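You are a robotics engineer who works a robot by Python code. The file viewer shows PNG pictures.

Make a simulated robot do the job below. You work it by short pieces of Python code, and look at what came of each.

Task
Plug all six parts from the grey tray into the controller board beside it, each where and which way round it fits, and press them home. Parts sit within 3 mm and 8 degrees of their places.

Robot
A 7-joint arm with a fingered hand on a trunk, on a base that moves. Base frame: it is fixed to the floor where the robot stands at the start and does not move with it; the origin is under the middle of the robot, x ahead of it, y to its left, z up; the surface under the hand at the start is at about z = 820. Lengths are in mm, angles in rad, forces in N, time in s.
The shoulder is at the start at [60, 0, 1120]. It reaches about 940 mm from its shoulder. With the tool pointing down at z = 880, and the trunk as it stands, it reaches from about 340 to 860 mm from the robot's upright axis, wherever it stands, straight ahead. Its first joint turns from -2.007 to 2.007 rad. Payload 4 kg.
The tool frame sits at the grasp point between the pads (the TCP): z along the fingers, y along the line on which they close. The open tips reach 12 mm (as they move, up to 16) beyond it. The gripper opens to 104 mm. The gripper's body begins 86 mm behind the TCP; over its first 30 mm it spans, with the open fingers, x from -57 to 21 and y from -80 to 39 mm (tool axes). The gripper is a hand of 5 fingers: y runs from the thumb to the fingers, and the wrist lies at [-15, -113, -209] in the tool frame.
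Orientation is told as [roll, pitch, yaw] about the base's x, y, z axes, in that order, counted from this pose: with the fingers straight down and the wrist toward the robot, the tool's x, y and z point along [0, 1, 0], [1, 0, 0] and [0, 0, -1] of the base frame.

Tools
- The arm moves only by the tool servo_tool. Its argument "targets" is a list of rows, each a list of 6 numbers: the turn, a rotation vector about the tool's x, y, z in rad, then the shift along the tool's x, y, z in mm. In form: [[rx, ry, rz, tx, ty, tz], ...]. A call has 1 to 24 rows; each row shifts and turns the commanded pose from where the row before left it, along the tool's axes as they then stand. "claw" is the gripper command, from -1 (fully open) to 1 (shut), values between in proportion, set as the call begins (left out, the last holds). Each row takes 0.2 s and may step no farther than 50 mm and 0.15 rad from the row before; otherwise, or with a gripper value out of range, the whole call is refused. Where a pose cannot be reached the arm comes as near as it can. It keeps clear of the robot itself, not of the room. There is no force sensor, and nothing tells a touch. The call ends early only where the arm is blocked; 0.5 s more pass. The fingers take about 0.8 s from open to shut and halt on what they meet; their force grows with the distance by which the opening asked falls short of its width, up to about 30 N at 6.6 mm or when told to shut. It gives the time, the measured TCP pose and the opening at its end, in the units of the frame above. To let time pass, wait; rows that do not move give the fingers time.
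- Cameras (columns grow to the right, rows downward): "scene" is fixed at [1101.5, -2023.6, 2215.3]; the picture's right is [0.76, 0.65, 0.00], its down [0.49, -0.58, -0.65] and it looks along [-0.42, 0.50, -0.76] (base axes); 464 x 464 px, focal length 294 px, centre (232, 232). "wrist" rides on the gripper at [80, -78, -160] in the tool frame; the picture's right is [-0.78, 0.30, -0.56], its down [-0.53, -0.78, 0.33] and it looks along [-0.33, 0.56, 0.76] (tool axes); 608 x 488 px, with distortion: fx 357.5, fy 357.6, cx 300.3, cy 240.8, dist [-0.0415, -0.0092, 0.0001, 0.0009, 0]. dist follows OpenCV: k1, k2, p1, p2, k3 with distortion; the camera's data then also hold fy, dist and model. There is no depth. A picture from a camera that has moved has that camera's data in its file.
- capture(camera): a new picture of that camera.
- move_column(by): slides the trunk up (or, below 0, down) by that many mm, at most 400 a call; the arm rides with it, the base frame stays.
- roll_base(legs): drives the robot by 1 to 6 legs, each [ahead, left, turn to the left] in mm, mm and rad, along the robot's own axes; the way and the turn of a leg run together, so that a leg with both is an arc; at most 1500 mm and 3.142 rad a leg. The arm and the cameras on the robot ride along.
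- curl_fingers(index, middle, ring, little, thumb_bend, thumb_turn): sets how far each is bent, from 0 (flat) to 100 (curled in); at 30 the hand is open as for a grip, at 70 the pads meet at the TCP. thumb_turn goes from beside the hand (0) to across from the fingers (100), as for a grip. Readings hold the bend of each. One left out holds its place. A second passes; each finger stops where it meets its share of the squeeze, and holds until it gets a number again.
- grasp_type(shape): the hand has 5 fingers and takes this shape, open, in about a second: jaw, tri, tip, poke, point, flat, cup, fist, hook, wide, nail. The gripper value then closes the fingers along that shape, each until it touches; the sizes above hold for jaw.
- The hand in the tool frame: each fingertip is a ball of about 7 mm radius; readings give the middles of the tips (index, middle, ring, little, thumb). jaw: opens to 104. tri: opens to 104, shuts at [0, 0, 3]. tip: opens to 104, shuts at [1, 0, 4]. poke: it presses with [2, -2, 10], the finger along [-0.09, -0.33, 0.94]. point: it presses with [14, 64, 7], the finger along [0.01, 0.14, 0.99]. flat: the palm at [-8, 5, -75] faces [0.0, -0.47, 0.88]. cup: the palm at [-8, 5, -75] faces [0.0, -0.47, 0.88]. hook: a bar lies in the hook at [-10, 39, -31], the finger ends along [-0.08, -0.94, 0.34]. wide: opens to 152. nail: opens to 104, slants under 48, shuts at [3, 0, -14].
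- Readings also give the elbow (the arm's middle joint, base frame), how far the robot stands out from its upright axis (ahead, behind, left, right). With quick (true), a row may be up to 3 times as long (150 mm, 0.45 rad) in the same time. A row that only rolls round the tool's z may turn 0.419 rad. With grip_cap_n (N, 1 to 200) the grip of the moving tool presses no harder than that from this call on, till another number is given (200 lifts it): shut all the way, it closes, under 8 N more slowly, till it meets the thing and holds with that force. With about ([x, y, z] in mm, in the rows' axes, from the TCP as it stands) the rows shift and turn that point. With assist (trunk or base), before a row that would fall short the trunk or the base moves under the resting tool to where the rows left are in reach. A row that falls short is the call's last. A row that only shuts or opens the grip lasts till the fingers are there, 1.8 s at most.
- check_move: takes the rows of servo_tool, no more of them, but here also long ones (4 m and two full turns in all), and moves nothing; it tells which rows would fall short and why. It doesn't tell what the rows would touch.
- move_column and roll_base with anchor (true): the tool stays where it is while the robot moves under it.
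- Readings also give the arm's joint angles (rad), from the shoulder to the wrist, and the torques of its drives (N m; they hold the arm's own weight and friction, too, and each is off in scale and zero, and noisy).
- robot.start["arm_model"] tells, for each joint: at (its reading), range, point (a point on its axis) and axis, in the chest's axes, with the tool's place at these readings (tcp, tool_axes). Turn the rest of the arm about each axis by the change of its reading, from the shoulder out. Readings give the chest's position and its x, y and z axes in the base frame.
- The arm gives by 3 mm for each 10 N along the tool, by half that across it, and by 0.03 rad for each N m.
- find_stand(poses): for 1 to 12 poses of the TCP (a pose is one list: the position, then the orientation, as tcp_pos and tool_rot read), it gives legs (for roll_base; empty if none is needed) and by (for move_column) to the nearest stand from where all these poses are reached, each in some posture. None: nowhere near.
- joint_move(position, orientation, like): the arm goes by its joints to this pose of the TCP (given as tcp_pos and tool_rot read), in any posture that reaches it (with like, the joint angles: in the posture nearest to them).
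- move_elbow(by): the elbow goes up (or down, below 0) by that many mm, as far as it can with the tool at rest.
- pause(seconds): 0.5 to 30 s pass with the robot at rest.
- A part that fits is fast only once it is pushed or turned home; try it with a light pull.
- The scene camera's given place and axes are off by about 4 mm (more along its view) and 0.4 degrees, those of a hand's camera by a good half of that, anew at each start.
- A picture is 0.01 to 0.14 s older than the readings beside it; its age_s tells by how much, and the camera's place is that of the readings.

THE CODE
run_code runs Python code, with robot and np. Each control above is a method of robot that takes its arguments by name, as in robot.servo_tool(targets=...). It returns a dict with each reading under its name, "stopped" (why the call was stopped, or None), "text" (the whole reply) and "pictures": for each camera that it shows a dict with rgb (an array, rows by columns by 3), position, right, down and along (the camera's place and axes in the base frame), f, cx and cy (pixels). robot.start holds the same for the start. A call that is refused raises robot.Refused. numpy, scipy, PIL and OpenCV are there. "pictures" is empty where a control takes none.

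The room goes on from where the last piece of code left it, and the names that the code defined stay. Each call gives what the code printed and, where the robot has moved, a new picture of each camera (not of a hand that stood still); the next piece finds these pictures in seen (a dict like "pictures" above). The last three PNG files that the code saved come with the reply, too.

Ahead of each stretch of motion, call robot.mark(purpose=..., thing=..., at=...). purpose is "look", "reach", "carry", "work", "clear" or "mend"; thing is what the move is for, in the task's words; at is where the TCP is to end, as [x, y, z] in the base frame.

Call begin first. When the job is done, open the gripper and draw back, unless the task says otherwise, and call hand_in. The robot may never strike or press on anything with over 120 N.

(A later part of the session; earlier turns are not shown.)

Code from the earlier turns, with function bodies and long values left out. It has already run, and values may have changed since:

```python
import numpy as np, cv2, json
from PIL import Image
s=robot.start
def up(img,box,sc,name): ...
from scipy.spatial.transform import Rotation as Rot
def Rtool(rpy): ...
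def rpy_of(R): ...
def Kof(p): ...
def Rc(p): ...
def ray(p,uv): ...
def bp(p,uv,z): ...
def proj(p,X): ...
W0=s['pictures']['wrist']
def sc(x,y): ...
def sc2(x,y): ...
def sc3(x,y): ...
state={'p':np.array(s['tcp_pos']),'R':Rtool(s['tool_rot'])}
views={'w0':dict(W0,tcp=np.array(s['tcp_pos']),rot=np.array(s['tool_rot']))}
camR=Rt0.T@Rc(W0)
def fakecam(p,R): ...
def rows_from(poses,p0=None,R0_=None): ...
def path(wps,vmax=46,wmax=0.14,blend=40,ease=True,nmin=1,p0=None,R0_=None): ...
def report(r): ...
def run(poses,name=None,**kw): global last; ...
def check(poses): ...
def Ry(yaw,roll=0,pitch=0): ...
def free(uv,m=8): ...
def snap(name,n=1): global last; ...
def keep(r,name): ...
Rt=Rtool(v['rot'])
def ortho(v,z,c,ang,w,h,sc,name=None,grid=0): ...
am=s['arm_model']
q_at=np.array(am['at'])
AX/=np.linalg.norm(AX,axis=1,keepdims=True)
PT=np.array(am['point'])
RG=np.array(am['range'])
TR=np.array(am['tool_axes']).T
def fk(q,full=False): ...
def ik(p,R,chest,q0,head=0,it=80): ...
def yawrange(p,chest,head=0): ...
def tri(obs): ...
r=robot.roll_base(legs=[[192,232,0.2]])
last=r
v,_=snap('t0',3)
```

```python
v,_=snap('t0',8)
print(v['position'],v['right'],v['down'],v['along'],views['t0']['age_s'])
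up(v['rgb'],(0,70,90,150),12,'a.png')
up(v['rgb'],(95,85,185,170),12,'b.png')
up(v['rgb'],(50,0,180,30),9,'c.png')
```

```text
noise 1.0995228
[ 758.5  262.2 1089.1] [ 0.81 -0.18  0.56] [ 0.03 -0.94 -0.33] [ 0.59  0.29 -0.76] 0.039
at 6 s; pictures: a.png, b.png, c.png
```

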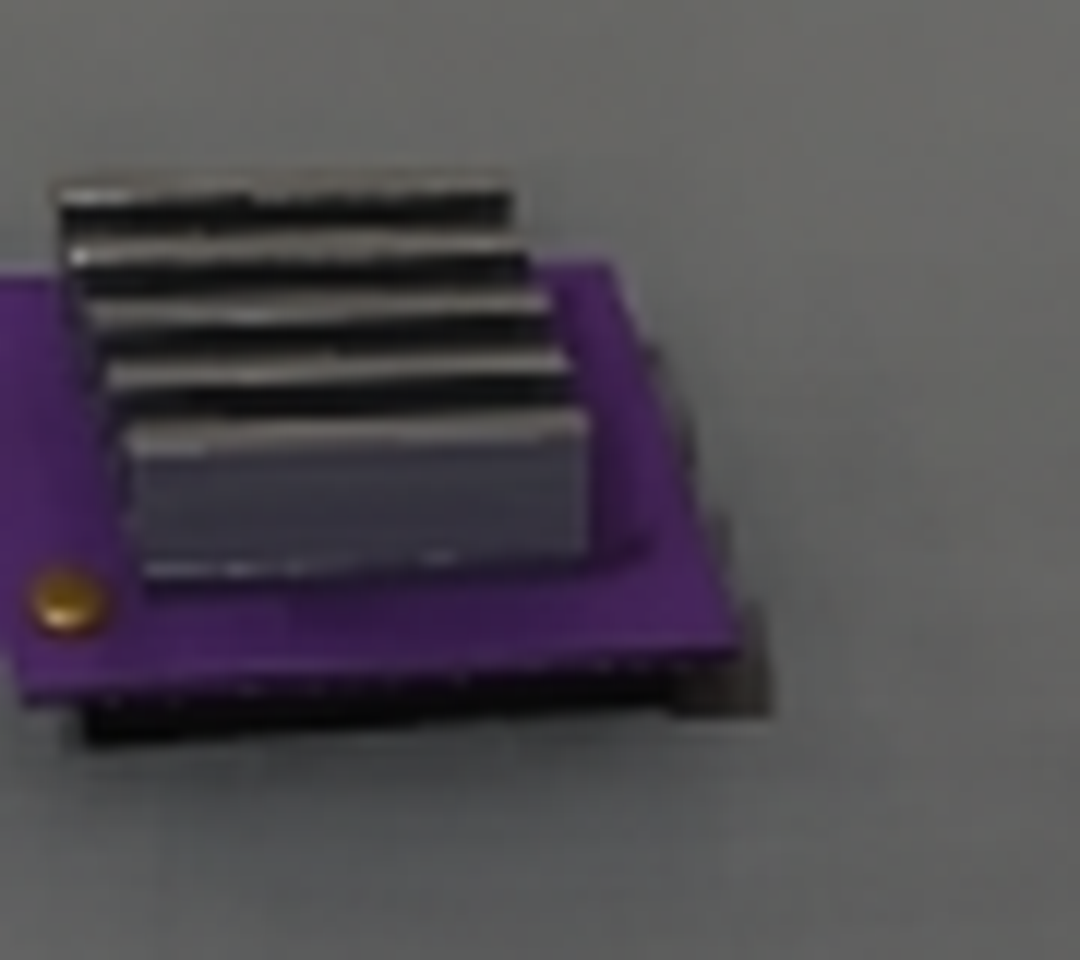

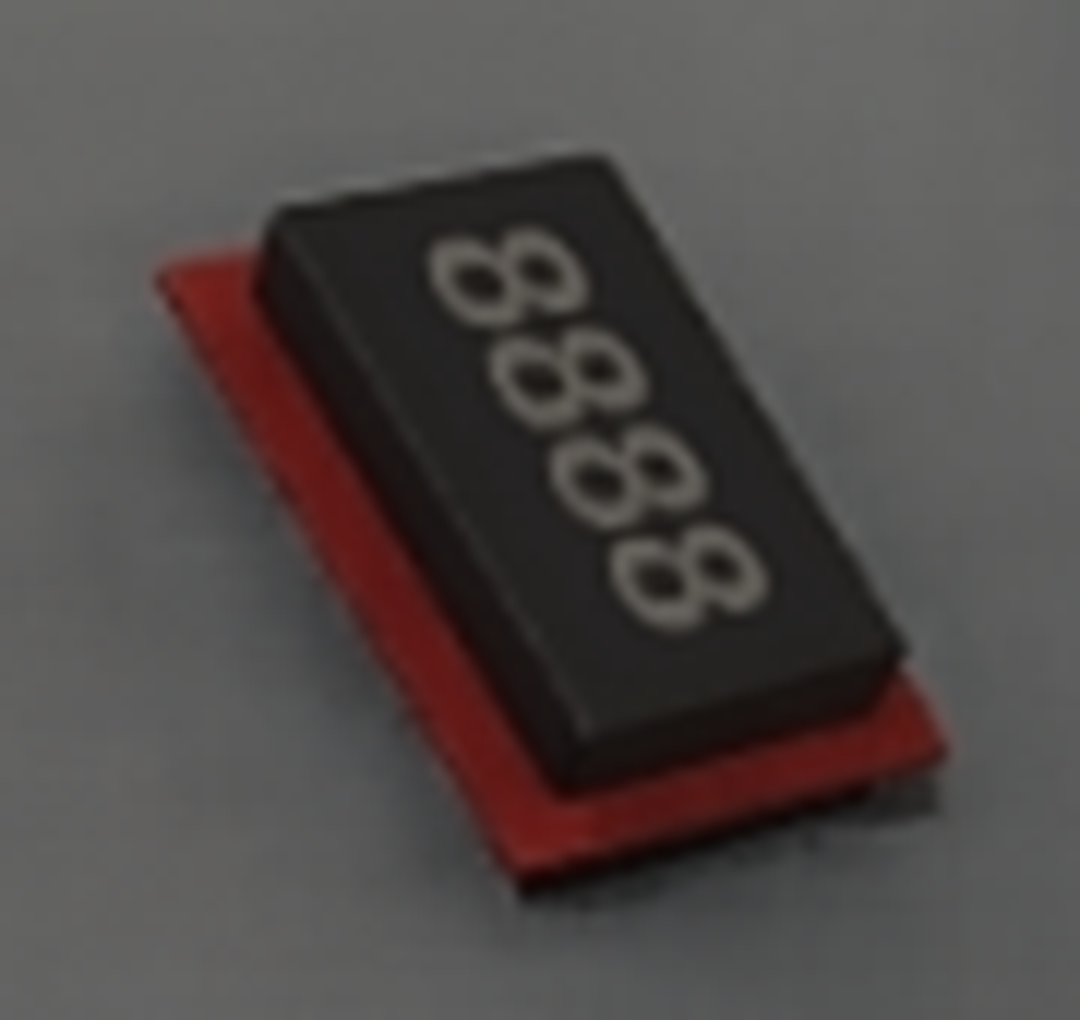

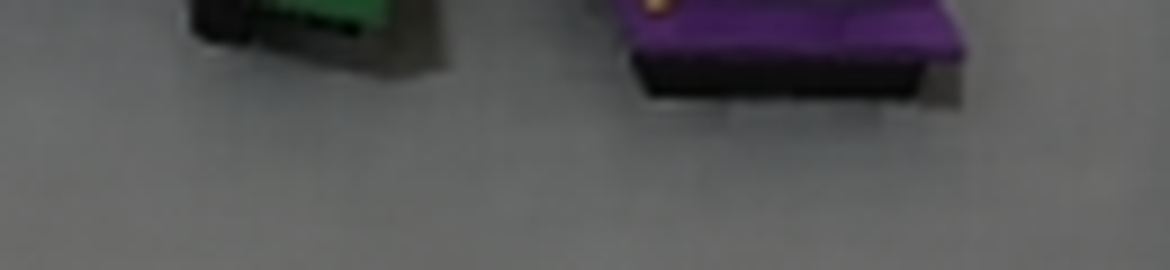

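```python
def Z(x0,y0,sc): return lambda x,y:(x0+x/sc-.5,y0+y/sc-.5)
up(views['w0']['rgb'],(100,70,180,150),13,'a.png')
up(views['w0']['rgb'],(0,8,90,98),12,'b.png')
A=Z(0,70,12);B=Z(95,85,12);C=Z(0,0,5)
print('gold',tri([('t0',A(66,600)),('w0',C(637,681))]))
print('purple corner -x-y',tri([('t0',A(20,695)),('w0',C(648,697))]))
print('purple corner +x-y',tri([('t0',A(740,645)),('w0',C(685,597))]))
print('purple corner +x+y',tri([('t0',A(608,260)),('w0',C(587,561))]))
print('disp pcb -x+y',tri([('t0',B(155,270)),('w0',C(673,495))]))
print('disp pcb -x-y',tri([('t0',B(518,872)),('w0',C(830,540))]))
print('disp top +x+y',tri([('t0',B(605,155)),('w0',C(700,406))]))
print('disp top +x-y',tri([('t0',B(908,648)),('w0',C(833,447))]))
print('disp top -x-y',tri([('t0',B(585,738)),('w0',C(828,503))]))
print('disp top -x+y',tri([('t0',B(280,210)),('w0',C(693,464))]))
print('tray corner',tri([('t0',(217,194)),('w0',C(1000,478))]))
```

```text
gold (array([730.37, 432.88, 840.1 ]), array([0.54, 0.54]))
purple corner -x-y (array([728.79, 428.02, 838.43]), array([0.1, 0.1]))
purple corner +x-y (array([762.86, 437.72, 840.55]), array([0.37, 0.37]))
purple corner +x+y (array([754.72, 463.32, 839.61]), array([0.19, 0.19]))
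disp pcb -x+y (array([792.36, 459.65, 839.48]), array([0.13, 0.13]))
disp pcb -x-y (array([813.18, 419.35, 839.96]), array([0.2, 0.2]))
disp top +x+y (array([818.07, 468.84, 849.02]), array([0.05, 0.05]))
disp top +x-y (array([835.72, 434.37, 849.77]), array([0.29, 0.29]))
disp top -x-y (array([815.73, 424.29, 849.49]), array([0.86, 0.86]))
disp top -x+y (array([798.34, 458.96, 848.85]), array([0.08, 0.08]))
tray corner (array([871.5 , 392.24, 846.52]), array([0.67, 0.67]))
at 6 s; pictures: a.png, b.png
```

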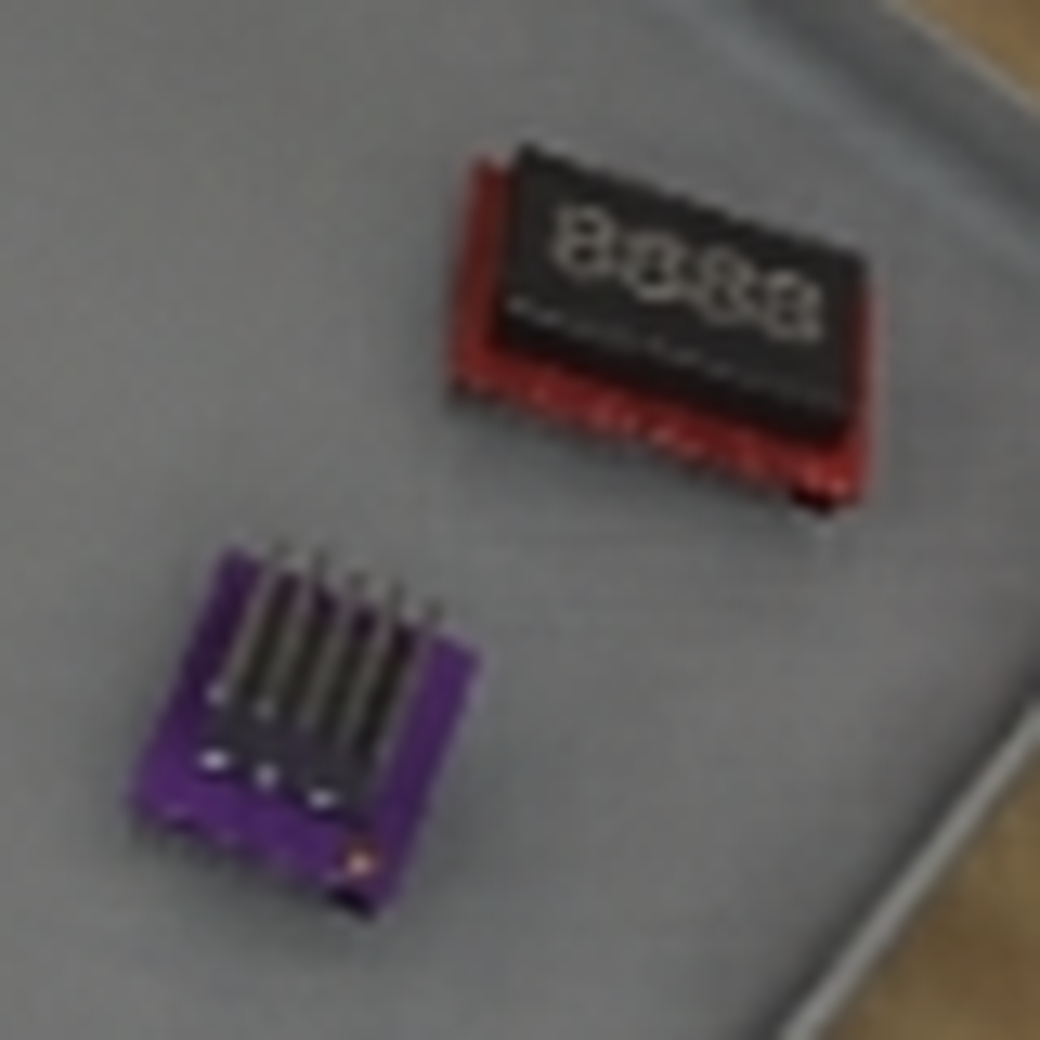

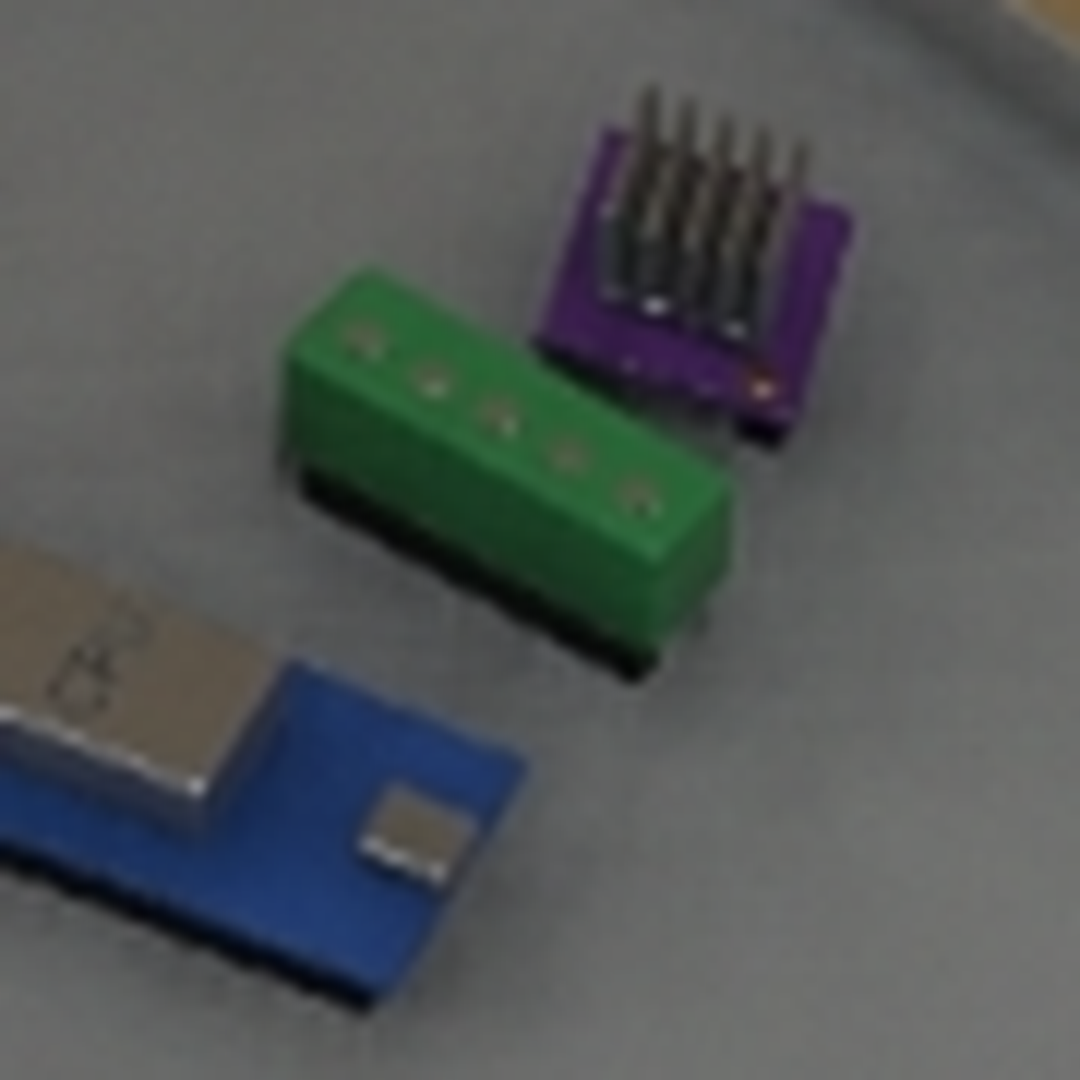

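```python
def claw_for(w): return float(1-2*w/104)
tgt=np.array([817,446.5,895.])
robot.mark(purpose="reach",thing="display module",at=[817,446.5,850])
r=robot.grasp_type(shape='tri'); last=r; print(r['bend'],r['fingertips'])
ps=path([(tgt+[0,0,12],Ry(np.radians(30))),(tgt,Ry(np.radians(27)))])
r=run(ps,'d0',claw=claw_for(44)); print(r['bend'])
up(views['d0']['rgb'],(0,0,400,400),3,'a.png')
```

```text
[31.0, 30.0, 93.0, 93.0, 30.0, 97.0] [[8.3, 58.9, 2.5], [-8.6, 59.5, 4.5], [-24.6, -6.9, -52.0], [-37.2, -8.7, -57.3], [-0.3, -59.2, 1.9]]
t 9.4 stopped None tcp [817.2, 447.6, 895.4] [0.001, 0.006, 0.474] w 43.6 err [0.2 1.1 0.4] rerr [-1.84  5.8   2.76]
  q [0.154, 0.86, 0.29, 1.52, -0.218, 0.162, -0.106] tips [[9.1, 29.4, 3.9], [-7.9, 28.4, 3.5], [-24.9, -6.3, -54.9], [-36.2, -8.5, -61.7], [0.7, -30.1, 3.3]]
noise 1.1597508
[53.0, 53.0, 95.0, 96.0, 54.0, 100.0]
at 9 s; pictures: scene, wrist, a.png
```

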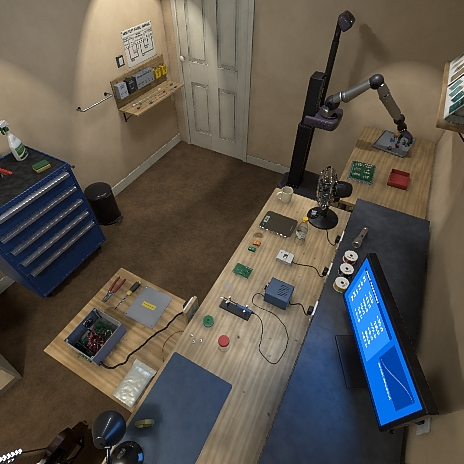

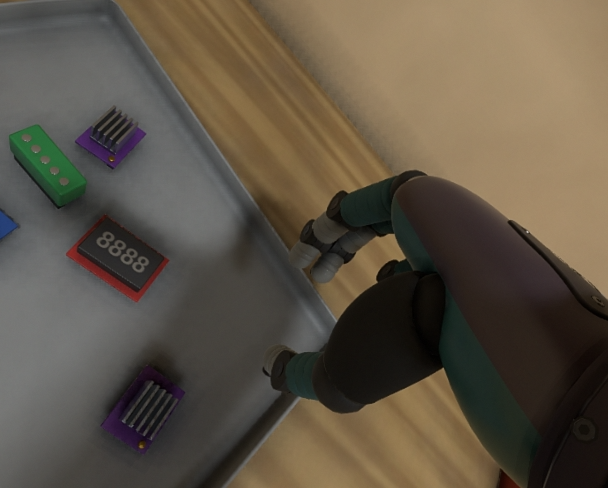

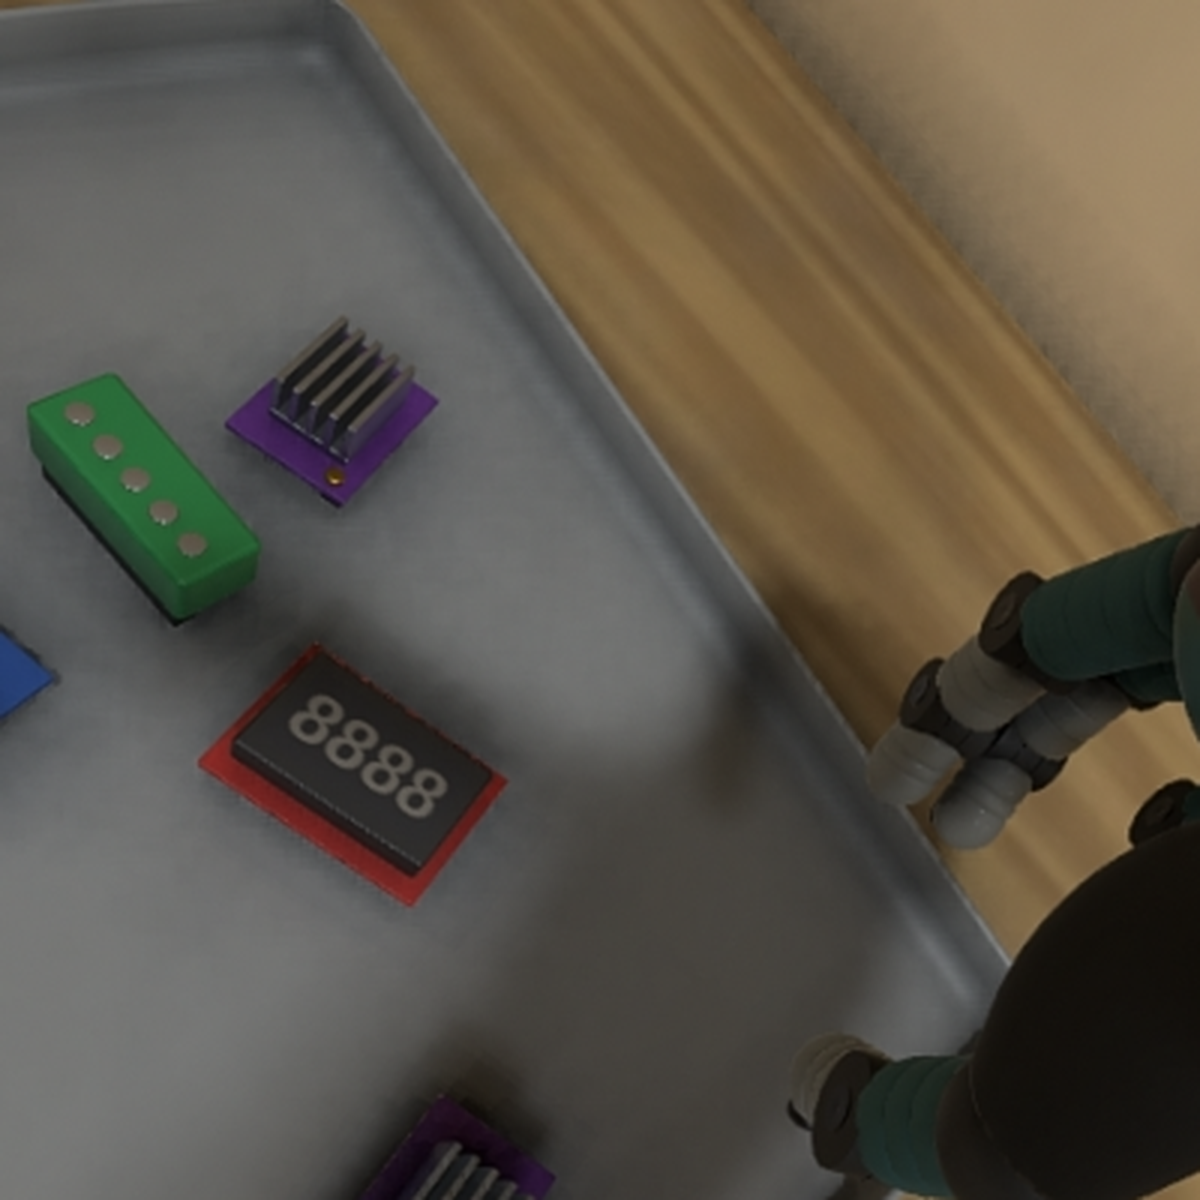

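```python
v=views['d0']; D=Z(0,0,3)
print(v['position'],v['right'],v['down'],v['along'])
print('disp',bp(v,[D(198,763),D(412,903),D(507,780),D(318,644)],839.5))
print('purple near',bp(v,[(101,428),(142,455),(185,393),(148,365)],839.5))
print('purple far',bp(v,[D(226,425),D(341,503),D(438,402)],839.5))
print('expected',proj(v,[[816,446,845]]))
up(seen['scene']['rgb'],(350,100,440,190),10,'a.png')
up(v['rgb'],(80,340,210,470),8,'b.png')
```

```text
[ 712.1  485.  1055.5] [ 0.62 -0.56  0.55] [-0.45 -0.83 -0.33] [ 0.64 -0.05 -0.76]
disp [[751.57 540.95 839.5 ]
 [768.33 499.46 839.5 ]
 [797.24 510.73 839.5 ]
 [781.1  552.18 839.5 ]]
purple near [[719.53 455.36 839.5 ]
 [726.76 431.38 839.5 ]
 [760.95 441.08 839.5 ]
 [753.81 466.29 839.5 ]]
purple far [[789.96 600.81 839.5 ]
 [800.99 577.55 839.5 ]
 [832.97 592.45 839.5 ]]
expected [[252.91 326.16]]
at 9 s; pictures: a.png, b.png
```

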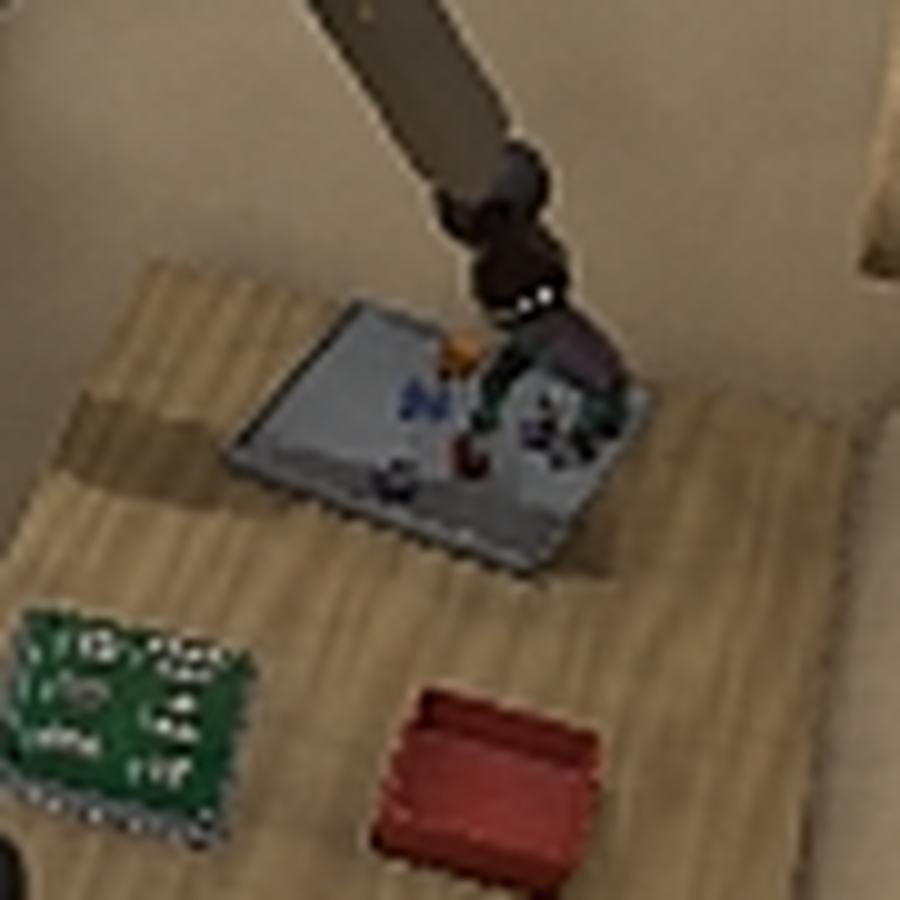

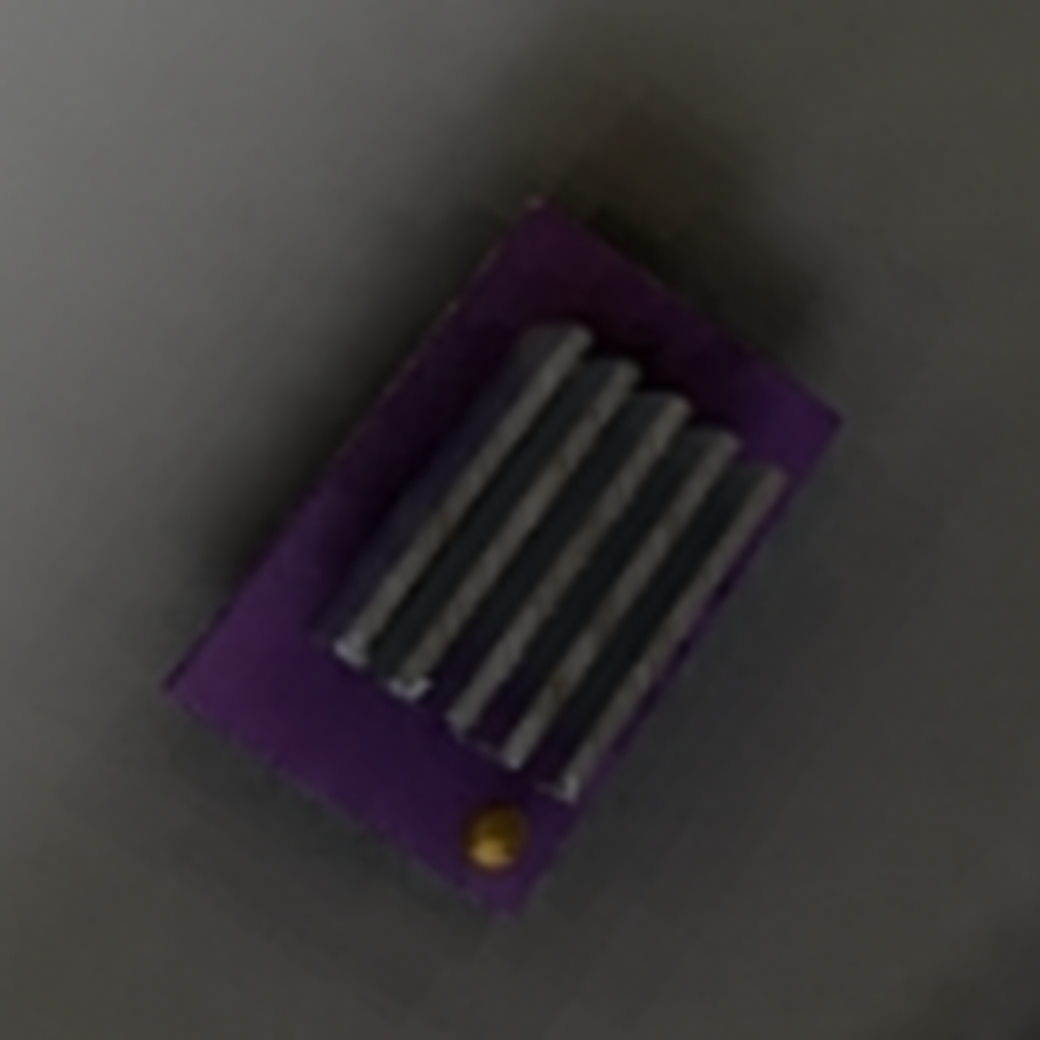

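```python
v,_=snap('d0',8)
a=ortho(views['t0'],849.3,np.array([817,446.5]),np.radians(27.3),60,44,10)
b=ortho(views['d0'],849.3,np.array([774.5,526]),np.radians(21.5),60,44,10)
Image.fromarray(np.clip(np.hstack([a,b])*1.6,0,255).astype(np.uint8)).save('a.png')
def upb(img,box,sc,name,gain=1.0,gamma=1.0):
    x0,y0,x1,y1=box
    f=(np.clip(img[y0:y1,x0:x1]/255.*gain,0,1)**gamma*255).astype(np.uint8)
    Image.fromarray(f).resize((int((x1-x0)*sc),int((y1-y0)*sc)),Image.BICUBIC).save(name)
upb(v['rgb'],(0,95,155,220),8,'b.png',1.5)
upb(v['rgb'],(255,205,365,400),6,'c.png',1.5)
print(proj(v,v['tcp']+v['tips']@Rtool(v['rot']).T))
print((proj(v,v['tcp']+v['tips']@Rtool(v['rot']).T)-[255,205]+.5)*6)
```

```text
noise 1.1450313
[[294.52 258.14]
 [316.72 274.05]
 [404.4  324.34]
 [433.63 338.24]
 [272.25 362.47]]
[[ 240.11  321.83]
 [ 373.33  417.32]
 [ 899.38  719.04]
 [1074.8   802.44]
 [ 106.47  947.83]]
at 9 s; pictures: a.png, b.png, c.png
```

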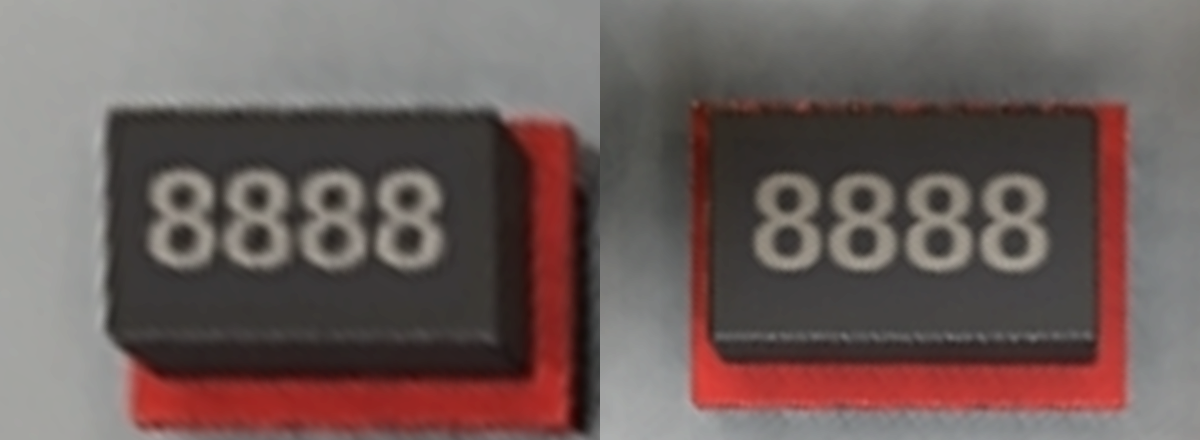

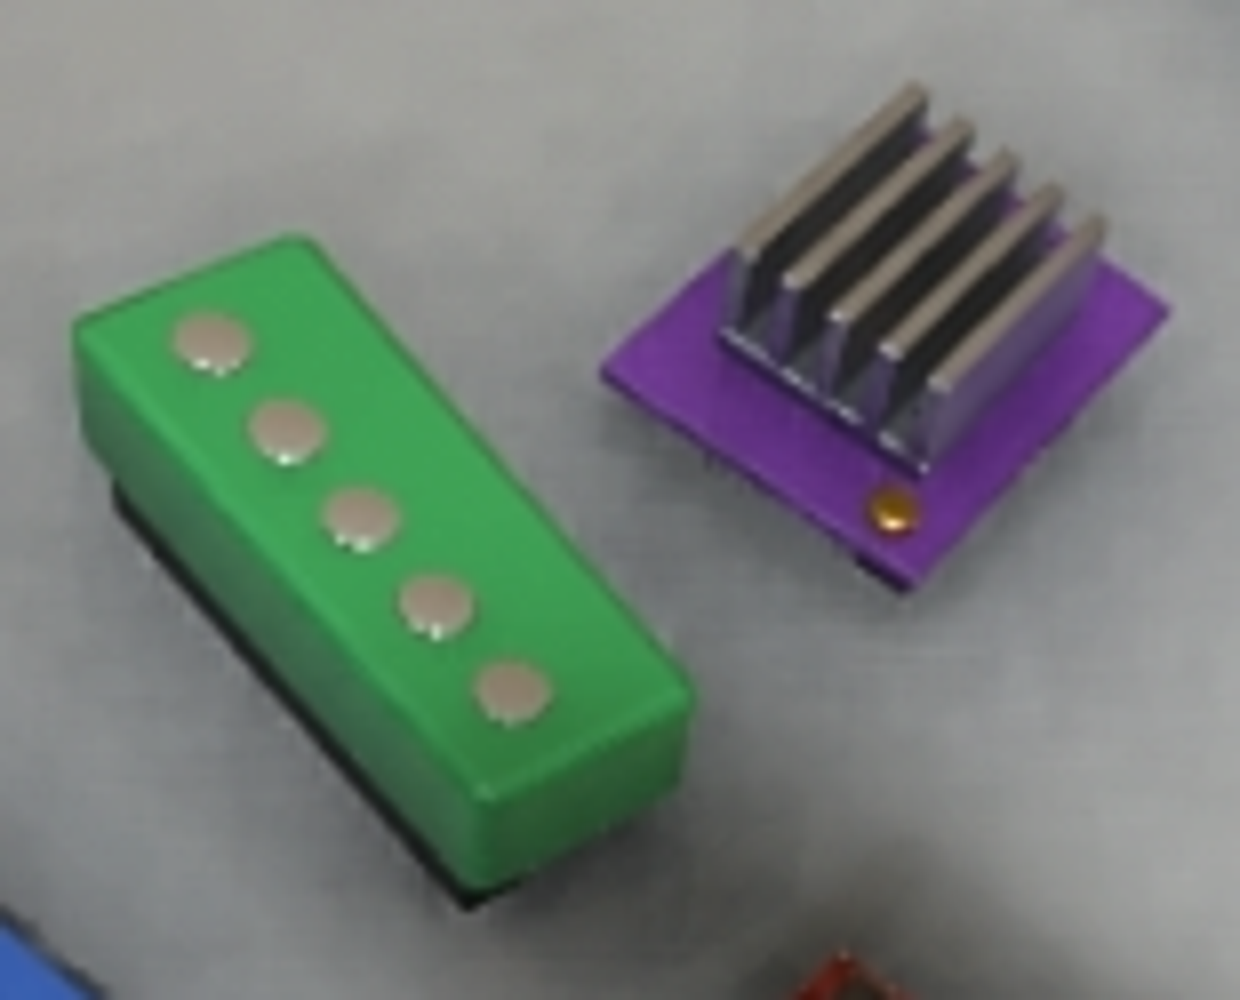

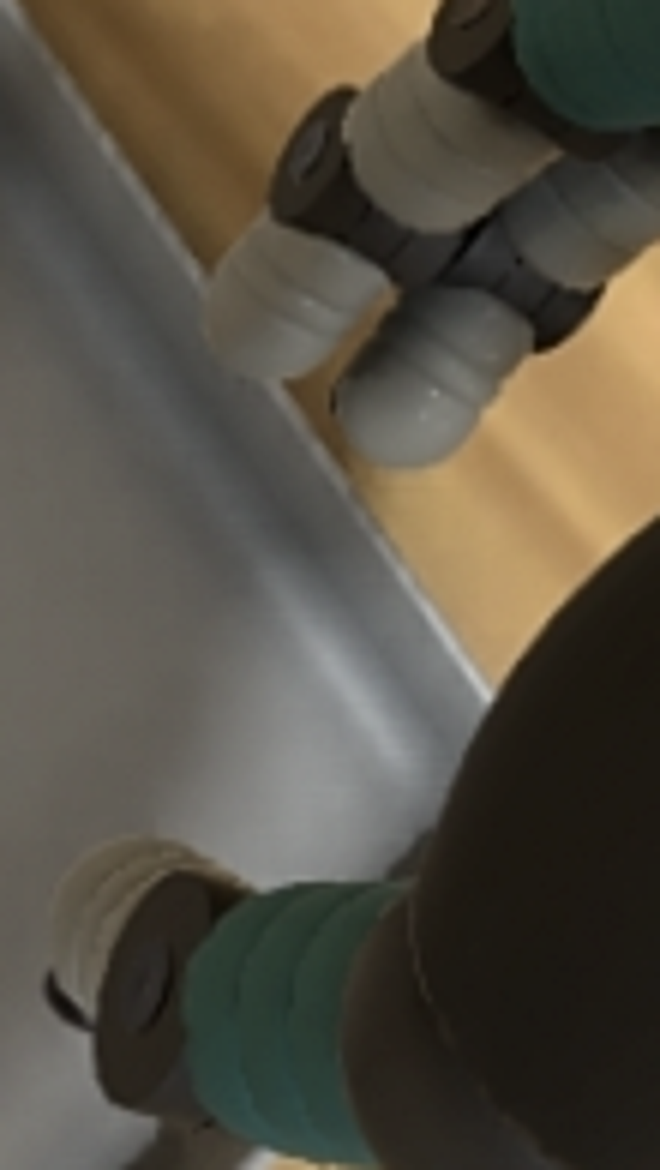

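```python
from scipy.optimize import least_squares
for n,v in views.items():
    Rt=Rtool(v['rot']); print(n,Rt.T@(v['position']-v['tcp']), Rot.from_matrix(Rt.T@Rc(v)@camR.T).as_rotvec()*1000)
Wa=Z(100,70,13);Wb=Z(0,8,12);Db=Z(0,95,8);Dn=Z(80,340,8);Tc=Z(50,0,9)
pts={
'gold1':[('w0',Wa(357,860)),('t0',A(66,600)),('d0',Dn(494,836))],
'p1a':[('w0',Wa(386,905)),('t0',A(18,692)),('d0',Dn(517,917))],
'p1b':[('w0',Wa(483,660)),('t0',A(742,640)),('d0',Dn(846,422))],
'p1c':[('w0',Wa(228,545)),('t0',A(610,259)),('d0',Dn(535,198))],
'p1d':[('w0',Wa(128,795)),('d0',Dn(163,686))],
'gold2':[('w0',Wb(763,385)),('d0',Db(893,510)),('t0',Tc(656,0))],
'p2a':[('w0',Wb(797,425)),('d0',Db(910,586)),('t0',Tc(637,48))],
'p2b':[('w0',Wb(857,211)),('d0',Db(1171,308)),('t0',Tc(967,49))],
'p2d':[('w0',Wb(533,332)),('d0',Db(598,368))],
}
for i,(a,b) in enumerate(zip([(364,337),(433,378),(501,416),(570,455),(638,495)],[(212,341),(287,429),(361,516),(437,603),(513,690)])):
    pts['g%d'%i]=[('w0',Wb(*a)),('d0',Db(*b))]
Wc=Z(270,220,7);Ba=Z(0,70,3.2)
pts.update({'cap':[('w0',Wc(285,800)),('b1',Ba(180,170))],'s1':[('w0',Wc(256,199)),('b1',Ba(668,31))],'s2':[('w0',Wc(212,828)),('b1',Ba(103,123))]})
for k,o in pts.items(): print(k,*tri(o))
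```

```text
w0 [  78.16  -78.04 -160.4 ] [0. 0. 0.]
b1 [  79.7   -79.48 -160.12] [ 0.83 -2.16 -3.82]
t0 [  80.03  -78.35 -159.88] [ 1.88 -1.23 -1.8 ]
d0 [  81.41  -77.4  -159.56] [ 0.52 -1.2   0.01]
gold1 [730.35 434.28 838.38] [1.74 0.31 1.58]
p1a [728.62 429.14 836.92] [1.44 0.15 1.33]
p1b [762.78 439.29 837.32] [2.12 0.56 1.8 ]
p1c [754.93 465.29 837.75] [2.05 0.13 2.08]
p1d [720.88 454.99 838.  ] [1.86 1.86]
gold2 [803.61 581.24 839.77] [1.75 2.07 0.57]
p2a [802.21 575.75 838.4 ] [1.76 2.08 0.85]
p2b [834.51 591.16 839.19] [1.68 1.93 0.71]
p2d [788.49 598.13 843.18] [1.07 1.07]
g0 [762.95 599.5  857.33] [1.28 1.28]
g1 [764.08 592.33 856.89] [1.38 1.38]
g2 [765.05 585.05 856.95] [1.41 1.41]
g3 [766.17 577.78 856.8 ] [1.48 1.48]
g4 [767.38 570.65 856.28] [1.56 1.56]
cap [612.    64.02 848.95] [0.93 0.93]
s1 [741.41 118.02 846.26] [0.83 0.83]
s2 [599.75  77.32 845.73] [1.13 1.13]
at 9 s; pictures: none, as the robot has not moved
```

```python
upb(views['b1']['rgb'],(230,185,400,455),4,'a.png',1.6)
v=views['b1']; 
Ms=[]
def meanmount():
    Ps=[];Rs=[]
    for n,v in views.items():
        Rt=Rtool(v['rot']); Ps.append(Rt.T@(v['position']-v['tcp'])); Rs.append(Rt.T@Rc(v))
    return np.mean(Ps,0),Rot.from_matrix(np.array(Rs)).mean().as_matrix()
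mp,mR=meanmount(); print(mp)
KW=Kof(W0);DW=np.array(W0['dist'],float)
def pj(c):
    x=c[:,0]/c[:,2];y=c[:,1]/c[:,2];r2=x*x+y*y;k=1+DW[0]*r2+DW[1]*r2*r2
    return np.c_[KW[0,0]*(x*k+2*DW[2]*x*y+DW[3]*(r2+2*x*x))+KW[0,2],KW[1,1]*(y*k+DW[2]*(r2+2*y*y)+2*DW[3]*x*y)+KW[1,2]]
Dc=Z(255,205,6)
tipobs=[(views['d0']['tips'][0],Dc(272,312)),(views['d0']['tips'][1],Dc(405,397)),(views['d0']['tips'][4],Dc(137,922))]
def ex(r): return Rot.from_rotvec(r).as_matrix()
def BA(pts,tipobs,tipsig=1.0):
    names=sorted({n for o in pts.values() for n,_ in o}); keys=list(pts)
    X0=np.array([tri(pts[k])[0] for k in keys])
    def unpack(x):
        cp=mp+x[:3]; cR=ex(x[3:6])@mR
        T={n:(views[n]['tcp']+x[6+6*i:9+6*i],ex(x[9+6*i:12+6*i])@Rtool(views[n]['rot'])) for i,n in enumerate(names)}
        return cp,cR,T,x[6+6*len(names):].reshape(-1,3)
    def f(x):
        cp,cR,T,X=unpack(x); r=[x[:3]/2.5,x[3:6]/.004]
        for i,n in enumerate(names):
            p,R=T[n]; v=views[n]
            r+=[x[6+6*i:9+6*i]/.5,x[9+6*i:12+6*i]/.003,(p+R@mp-v['position'])/.5,Rot.from_matrix(R@mR@Rc(v).T).as_rotvec()/.0015]
        for k,Xk in zip(keys,X):
            for n,uv in pts[k]:
                p,R=T[n]; r.append((pj((((Xk-p)@R-cp)@cR)[None])[0]-uv)/.35)
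        for t,uv in tipobs: r.append((pj(((t-cp)@cR)[None])[0]-uv)/tipsig)
        return np.concatenate(r)
    sol=least_squares(f,np.r_[np.zeros(6+6*len(names)),X0.ravel()],loss='soft_l1',x_scale='jac')
    cov=np.linalg.inv(sol.jac.T@sol.jac)
    print('cost',sol.cost,'mount d',sol.x[:3],sol.x[3:6]*1000,'sd',np.sqrt(np.diag(cov))[:6]*[1,1,1,1e3,1e3,1e3])
    for i,n in enumerate(names): print(n,sol.x[6+6*i:9+6*i],sol.x[9+6*i:12+6*i]*1000)
    cp,cR,T,X=unpack(sol.x)
    if tipobs: print('tips res',sol.fun[-2*len(tipobs):]*tipsig)
    return cp,cR,T,dict(zip(keys,X))
_=BA(pts,[])
cp,cR,TT,XX=BA(pts,tipobs)
for k in XX: print(k,XX[k])
```

```text
[  79.82  -78.32 -159.99]
cost 13.787110416431915 mount d [ 0.06 -0.   -0.02] [-1.33 -2.05 -5.7 ] sd [1.47 1.27 2.5  2.56 2.67 2.37]
b1 [-0.34 -0.36  0.09] [-0.29 -0.71  2.34]
d0 [ 0.13  0.71 -0.28] [-0.76 -0.39 -1.21]
t0 [-0.13  0.06  0.1 ] [ 0.44  0.21 -0.34]
w0 [ 0.07 -0.66  0.09] [ 1.    0.32 -0.17]
cost 17.773856021836806 mount d [ 1.71 -0.87  4.41] [ 0.02 -1.88 -4.24] sd [1.   0.85 1.66 2.37 2.64 1.99]
b1 [-0.39 -0.36  0.06] [-0.36 -0.62  2.44]
d0 [ 0.2   0.34 -0.32] [-0.95 -0.52 -1.34]
t0 [-0.12  0.28  0.17] [ 1.27  0.31 -0.48]
w0 [ 0.01 -1.09  0.1 ] [ 0.68  0.56 -0.13]
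tips res [-0.3  -1.95 -0.24  0.18 -0.1   1.16]
gold1 [728.42 435.15 834.32]
p1a [726.78 429.84 832.96]
p1b [760.74 440.46 833.29]
p1c [752.74 466.45 832.93]
p1d [718.74 455.98 833.98]
gold2 [801.48 583.24 834.45]
p2a [800.04 577.78 832.78]
p2b [832.37 593.22 833.76]
p2d [789.14 602.61 832.1 ]
g0 [762.63 603.66 847.42]
g1 [763.71 596.27 847.2 ]
g2 [764.63 588.73 847.46]
g3 [765.67 581.21 847.58]
g4 [766.78 573.83 847.38]
cap [611.02  65.63 843.74]
s1 [740.75 120.68 840.76]
s2 [598.8   78.88 840.57]
at 9 s; pictures: a.png
```

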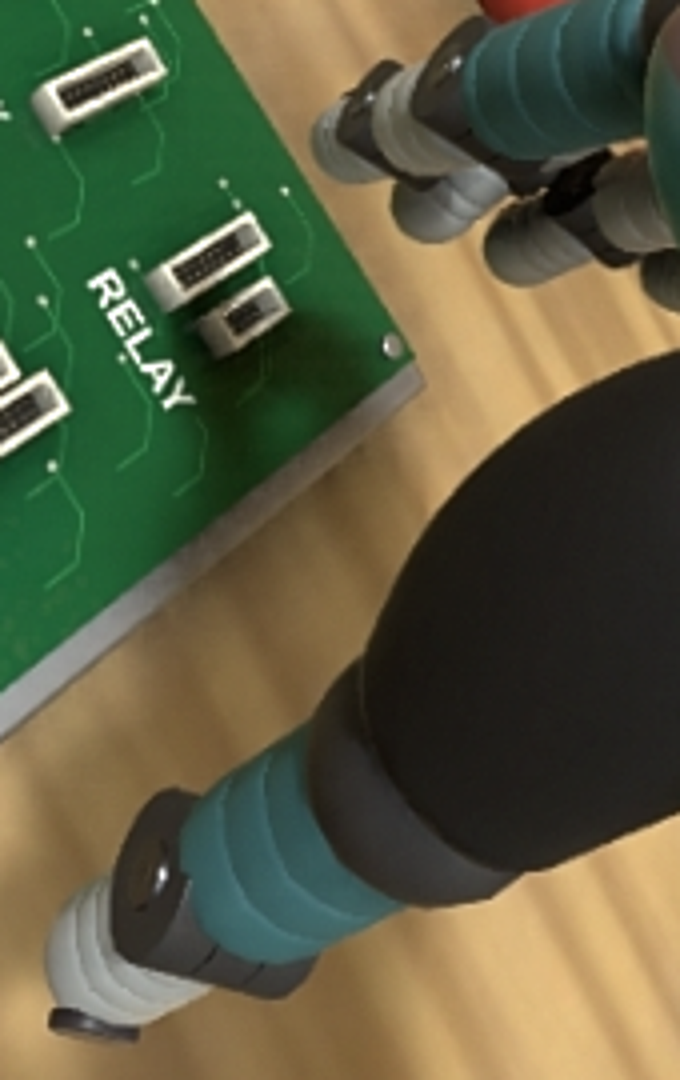

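```python
Bc=Z(230,185,4); tb=views['b1']['tips']
tipobs+= [(tb[0],Bc(352,143)),(tb[1],Bc(432,202)),(tb[2],Bc(525,245)),(tb[4],Bc(106,963))]
cp,cR,TT,XX=BA(pts,tipobs)
for k in XX: print(k,XX[k])
def toolpose(n):
    if n in TT: return TT[n]
    v=views[n]; R1=Rtool(v['rot']); R2=Rc(v)@mR.T
    R=ex(Rot.from_matrix(R2@R1.T).as_rotvec()*0.8)@R1
    return 0.5*(v['tcp']+v['position']-R@mp),R
def cam(n,pose=None):
    p,R=toolpose(n) if pose is None else pose
    q=dict(views[n]); M=R@cR; q.update(position=p+R@cp,right=M[:,0],down=M[:,1],along=M[:,2]); return q
def toolcam(n): return cam(n,(np.zeros(3),np.eye(3)))
upb(views['d0']['rgb'],(60,205,175,310),10,'a.png',1.6)
```

```text
cost 22.677437082041905 mount d [0.67 0.29 6.  ] [-0.49 -1.69 -5.17] sd [0.81 0.71 1.14 2.3  2.59 1.94]
b1 [-0.34 -0.35  0.09] [-0.3  -0.7   2.35]
d0 [ 0.09  0.57 -0.29] [-0.81 -0.33 -1.25]
t0 [-0.07  0.09  0.12] [ 0.63  0.12 -0.5 ]
w0 [ 0.05 -0.68  0.09] [ 0.97  0.43 -0.1 ]
tips res [-0.7  -1.79 -0.41  0.52 -0.92  2.63 -0.37  0.21  0.13 -1.29  0.82  1.48  1.87 -1.21]
gold1 [729.89 435.13 833.  ]
p1a [728.26 429.84 831.63]
p1b [762.18 440.46 832.01]
p1c [754.16 466.42 831.64]
p1d [720.22 455.89 832.42]
gold2 [802.76 583.17 833.13]
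p2a [801.33 577.71 831.47]
p2b [833.6  593.16 832.46]
p2d [790.42 602.53 830.78]
g0 [763.93 603.57 846.03]
g1 [765.03 596.18 845.81]
g2 [765.95 588.64 846.08]
g3 [766.99 581.12 846.21]
g4 [768.1  573.74 846.01]
cap [612.51  65.65 842.64]
s1 [742.02 120.75 839.72]
s2 [600.3   78.88 839.48]
at 9 s; pictures: a.png
```

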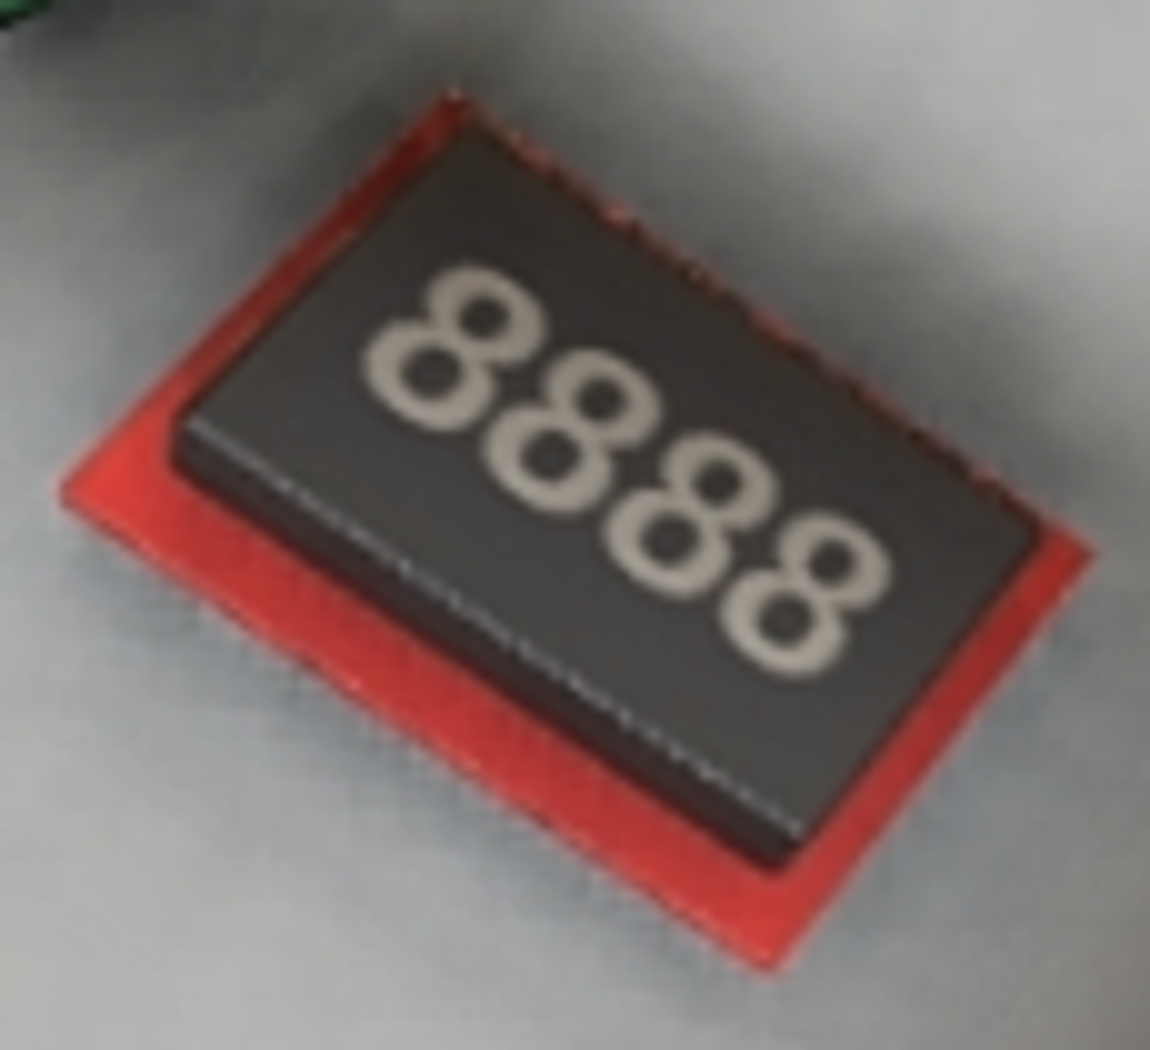

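```python
from scipy.ndimage import map_coordinates, gaussian_filter
def Rz(a): return Rot.from_euler('z',a).as_matrix()
def pj3(c,X): return pj((np.array(X,float).reshape(-1,3)-c['position'])@Rc(c))
def box_edges(b):
    cx,cy,lx,ly,z0,z1=b; x0,x1,y0,y1=cx-lx/2,cx+lx/2,cy-ly/2,cy+ly/2
    C=[(x0,y0),(x1,y0),(x1,y1),(x0,y1)]; N=[(0,-1,0),(1,0,0),(0,1,0),(-1,0,0)]; E=[]
    for i in range(4):
        a,bb=C[i],C[(i+1)%4]
        E.append((np.r_[a,z1],np.r_[bb,z1],np.array(N[i]),np.array([0,0,1]),'t%d'%i))
        E.append((np.r_[a,z0],np.r_[bb,z0],np.array(N[i]),np.array([0,0,-1]),'b%d'%i))
        E.append((np.r_[a,z0],np.r_[a,z1],np.array(N[i]),np.array(N[i-1]),'v%d'%i))
    return E
def hidden(P,o,boxes,eps=0.12):
    d=o-P; h=np.zeros(len(P),bool)
    for cx,cy,lx,ly,z0,z1 in boxes:
        lo=np.array([cx-lx/2,cy-ly/2,z0])+eps*.3; hi=np.array([cx+lx/2,cy+ly/2,z1])-eps*.3
        with np.errstate(divide='ignore',invalid='ignore'):
            t1=(lo-P)/d; t2=(hi-P)/d
        tn=np.minimum(t1,t2).max(1); tf=np.maximum(t1,t2).min(1)
        h|=(tf>np.maximum(tn,0))
    return h
def overlay(c,items,box,sc,name,gain=1.6,gamma=0.8,both=True):
    x0,y0,x1,y1=[int(t) for t in box]; x0=max(x0,0);y0=max(y0,0);x1=min(x1,608);y1=min(y1,488)
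    f=(np.clip(c['rgb'][y0:y1,x0:x1]/255.*gain,0,1)**gamma*255).astype(np.uint8)
    im=np.array(Image.fromarray(f).resize((int((x1-x0)*sc),int((y1-y0)*sc)),Image.BICUBIC)); raw=im.copy()
    for boxes,p,R,col in items:
        o=(c['position']-p)@R
        for b in boxes:
            for a,bb,n1,n2,_ in box_edges(b):
                P=a+(bb-a)*np.linspace(0,1,max(3,int(np.linalg.norm(bb-a)*1.5)))[:,None]
                P=P[~hidden(P,o,boxes)]
                if len(P):
                    for u in (pj3(c,P@R.T+p)-[x0,y0]+.5)*sc: cv2.circle(im,(int(u[0]),int(u[1])),1,col,-1)
    Image.fromarray(np.hstack([raw,im]) if both else im).save(name)
def fitpts(fun,x0,sig=None):
    sol=least_squares(fun,x0,x_scale='jac'); return sol.x,sol.fun
Da=Z(60,205,10)
cd,ct=cam('d0'),cam('t0')
def dispf(x):
    a,b,la,lb,h,ox=x[:6]; r=[]
    for c,(px,py,yaw),O in ((cd,x[6:9],[((-a/2,b/2,0),Da(57,487)),((-a/2,-b/2,0),Da(770,972)),((a/2,-b/2,0),Da(1102,548)),((a/2,b/2,0),Da(455,86)),
                                     ((ox-la/2,lb/2,h),Da(183,416)),((ox-la/2,-lb/2,h),Da(806,842)),((ox+la/2,-lb/2,h),Da(1046,532)),((ox+la/2,lb/2,h),Da(470,115)),((ox-la/2,-lb/2,0),Da(778,876)),((ox-la/2,lb/2,0),Da(163,462))]),
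                            (ct,x[9:12],[((-a/2,b/2,0),B(152,266)),((-a/2,-b/2,0),B(518,872)),((a/2,-b/2,0),B(950,742)),
                                     ((ox-la/2,lb/2,h),B(276,205)),((ox-la/2,-lb/2,h),B(585,738)),((ox+la/2,-lb/2,h),B(910,648)),((ox+la/2,lb/2,h),B(606,150)),((ox-la/2,-lb/2,0),B(560,803))])):
        for X,uv in O: r.append(pj3(c,Rz(yaw)@X+[px,py,832.5])[0]-uv)
    return np.concatenate(r)
x,res=fitpts(dispf,[31,45,23,39,10,0,775,526,.37,817,446,.47]); print(x,np.degrees(x[[8,11]]),res.std())
a,b,la,lb,h,ox=x[:6]
disp=[(0,0,a,b,-1.6,0),(ox,0,la,lb,0,h),(0,-20,25,4,-9.6,-1.6),(0,20,15,4,-9.6,-1.6)]
overlay(ct,[(disp,np.r_[x[9:11],832.5],Rz(x[11]),(0,255,255))],(100,90,180,170),8,'a.png')
overlay(cam('w0'),[(disp,np.r_[x[9:11],832.5],Rz(x[11]),(0,255,255))],(128,75,175,118),14,'b.png')
xd=x
```

```text
[ 32.13  45.67  23.04  39.29   8.6    0.07 774.87 525.66   0.38 816.77 449.53   0.48] [21.61 27.45] 0.2443335395648345
at 9 s; pictures: a.png, b.png
```

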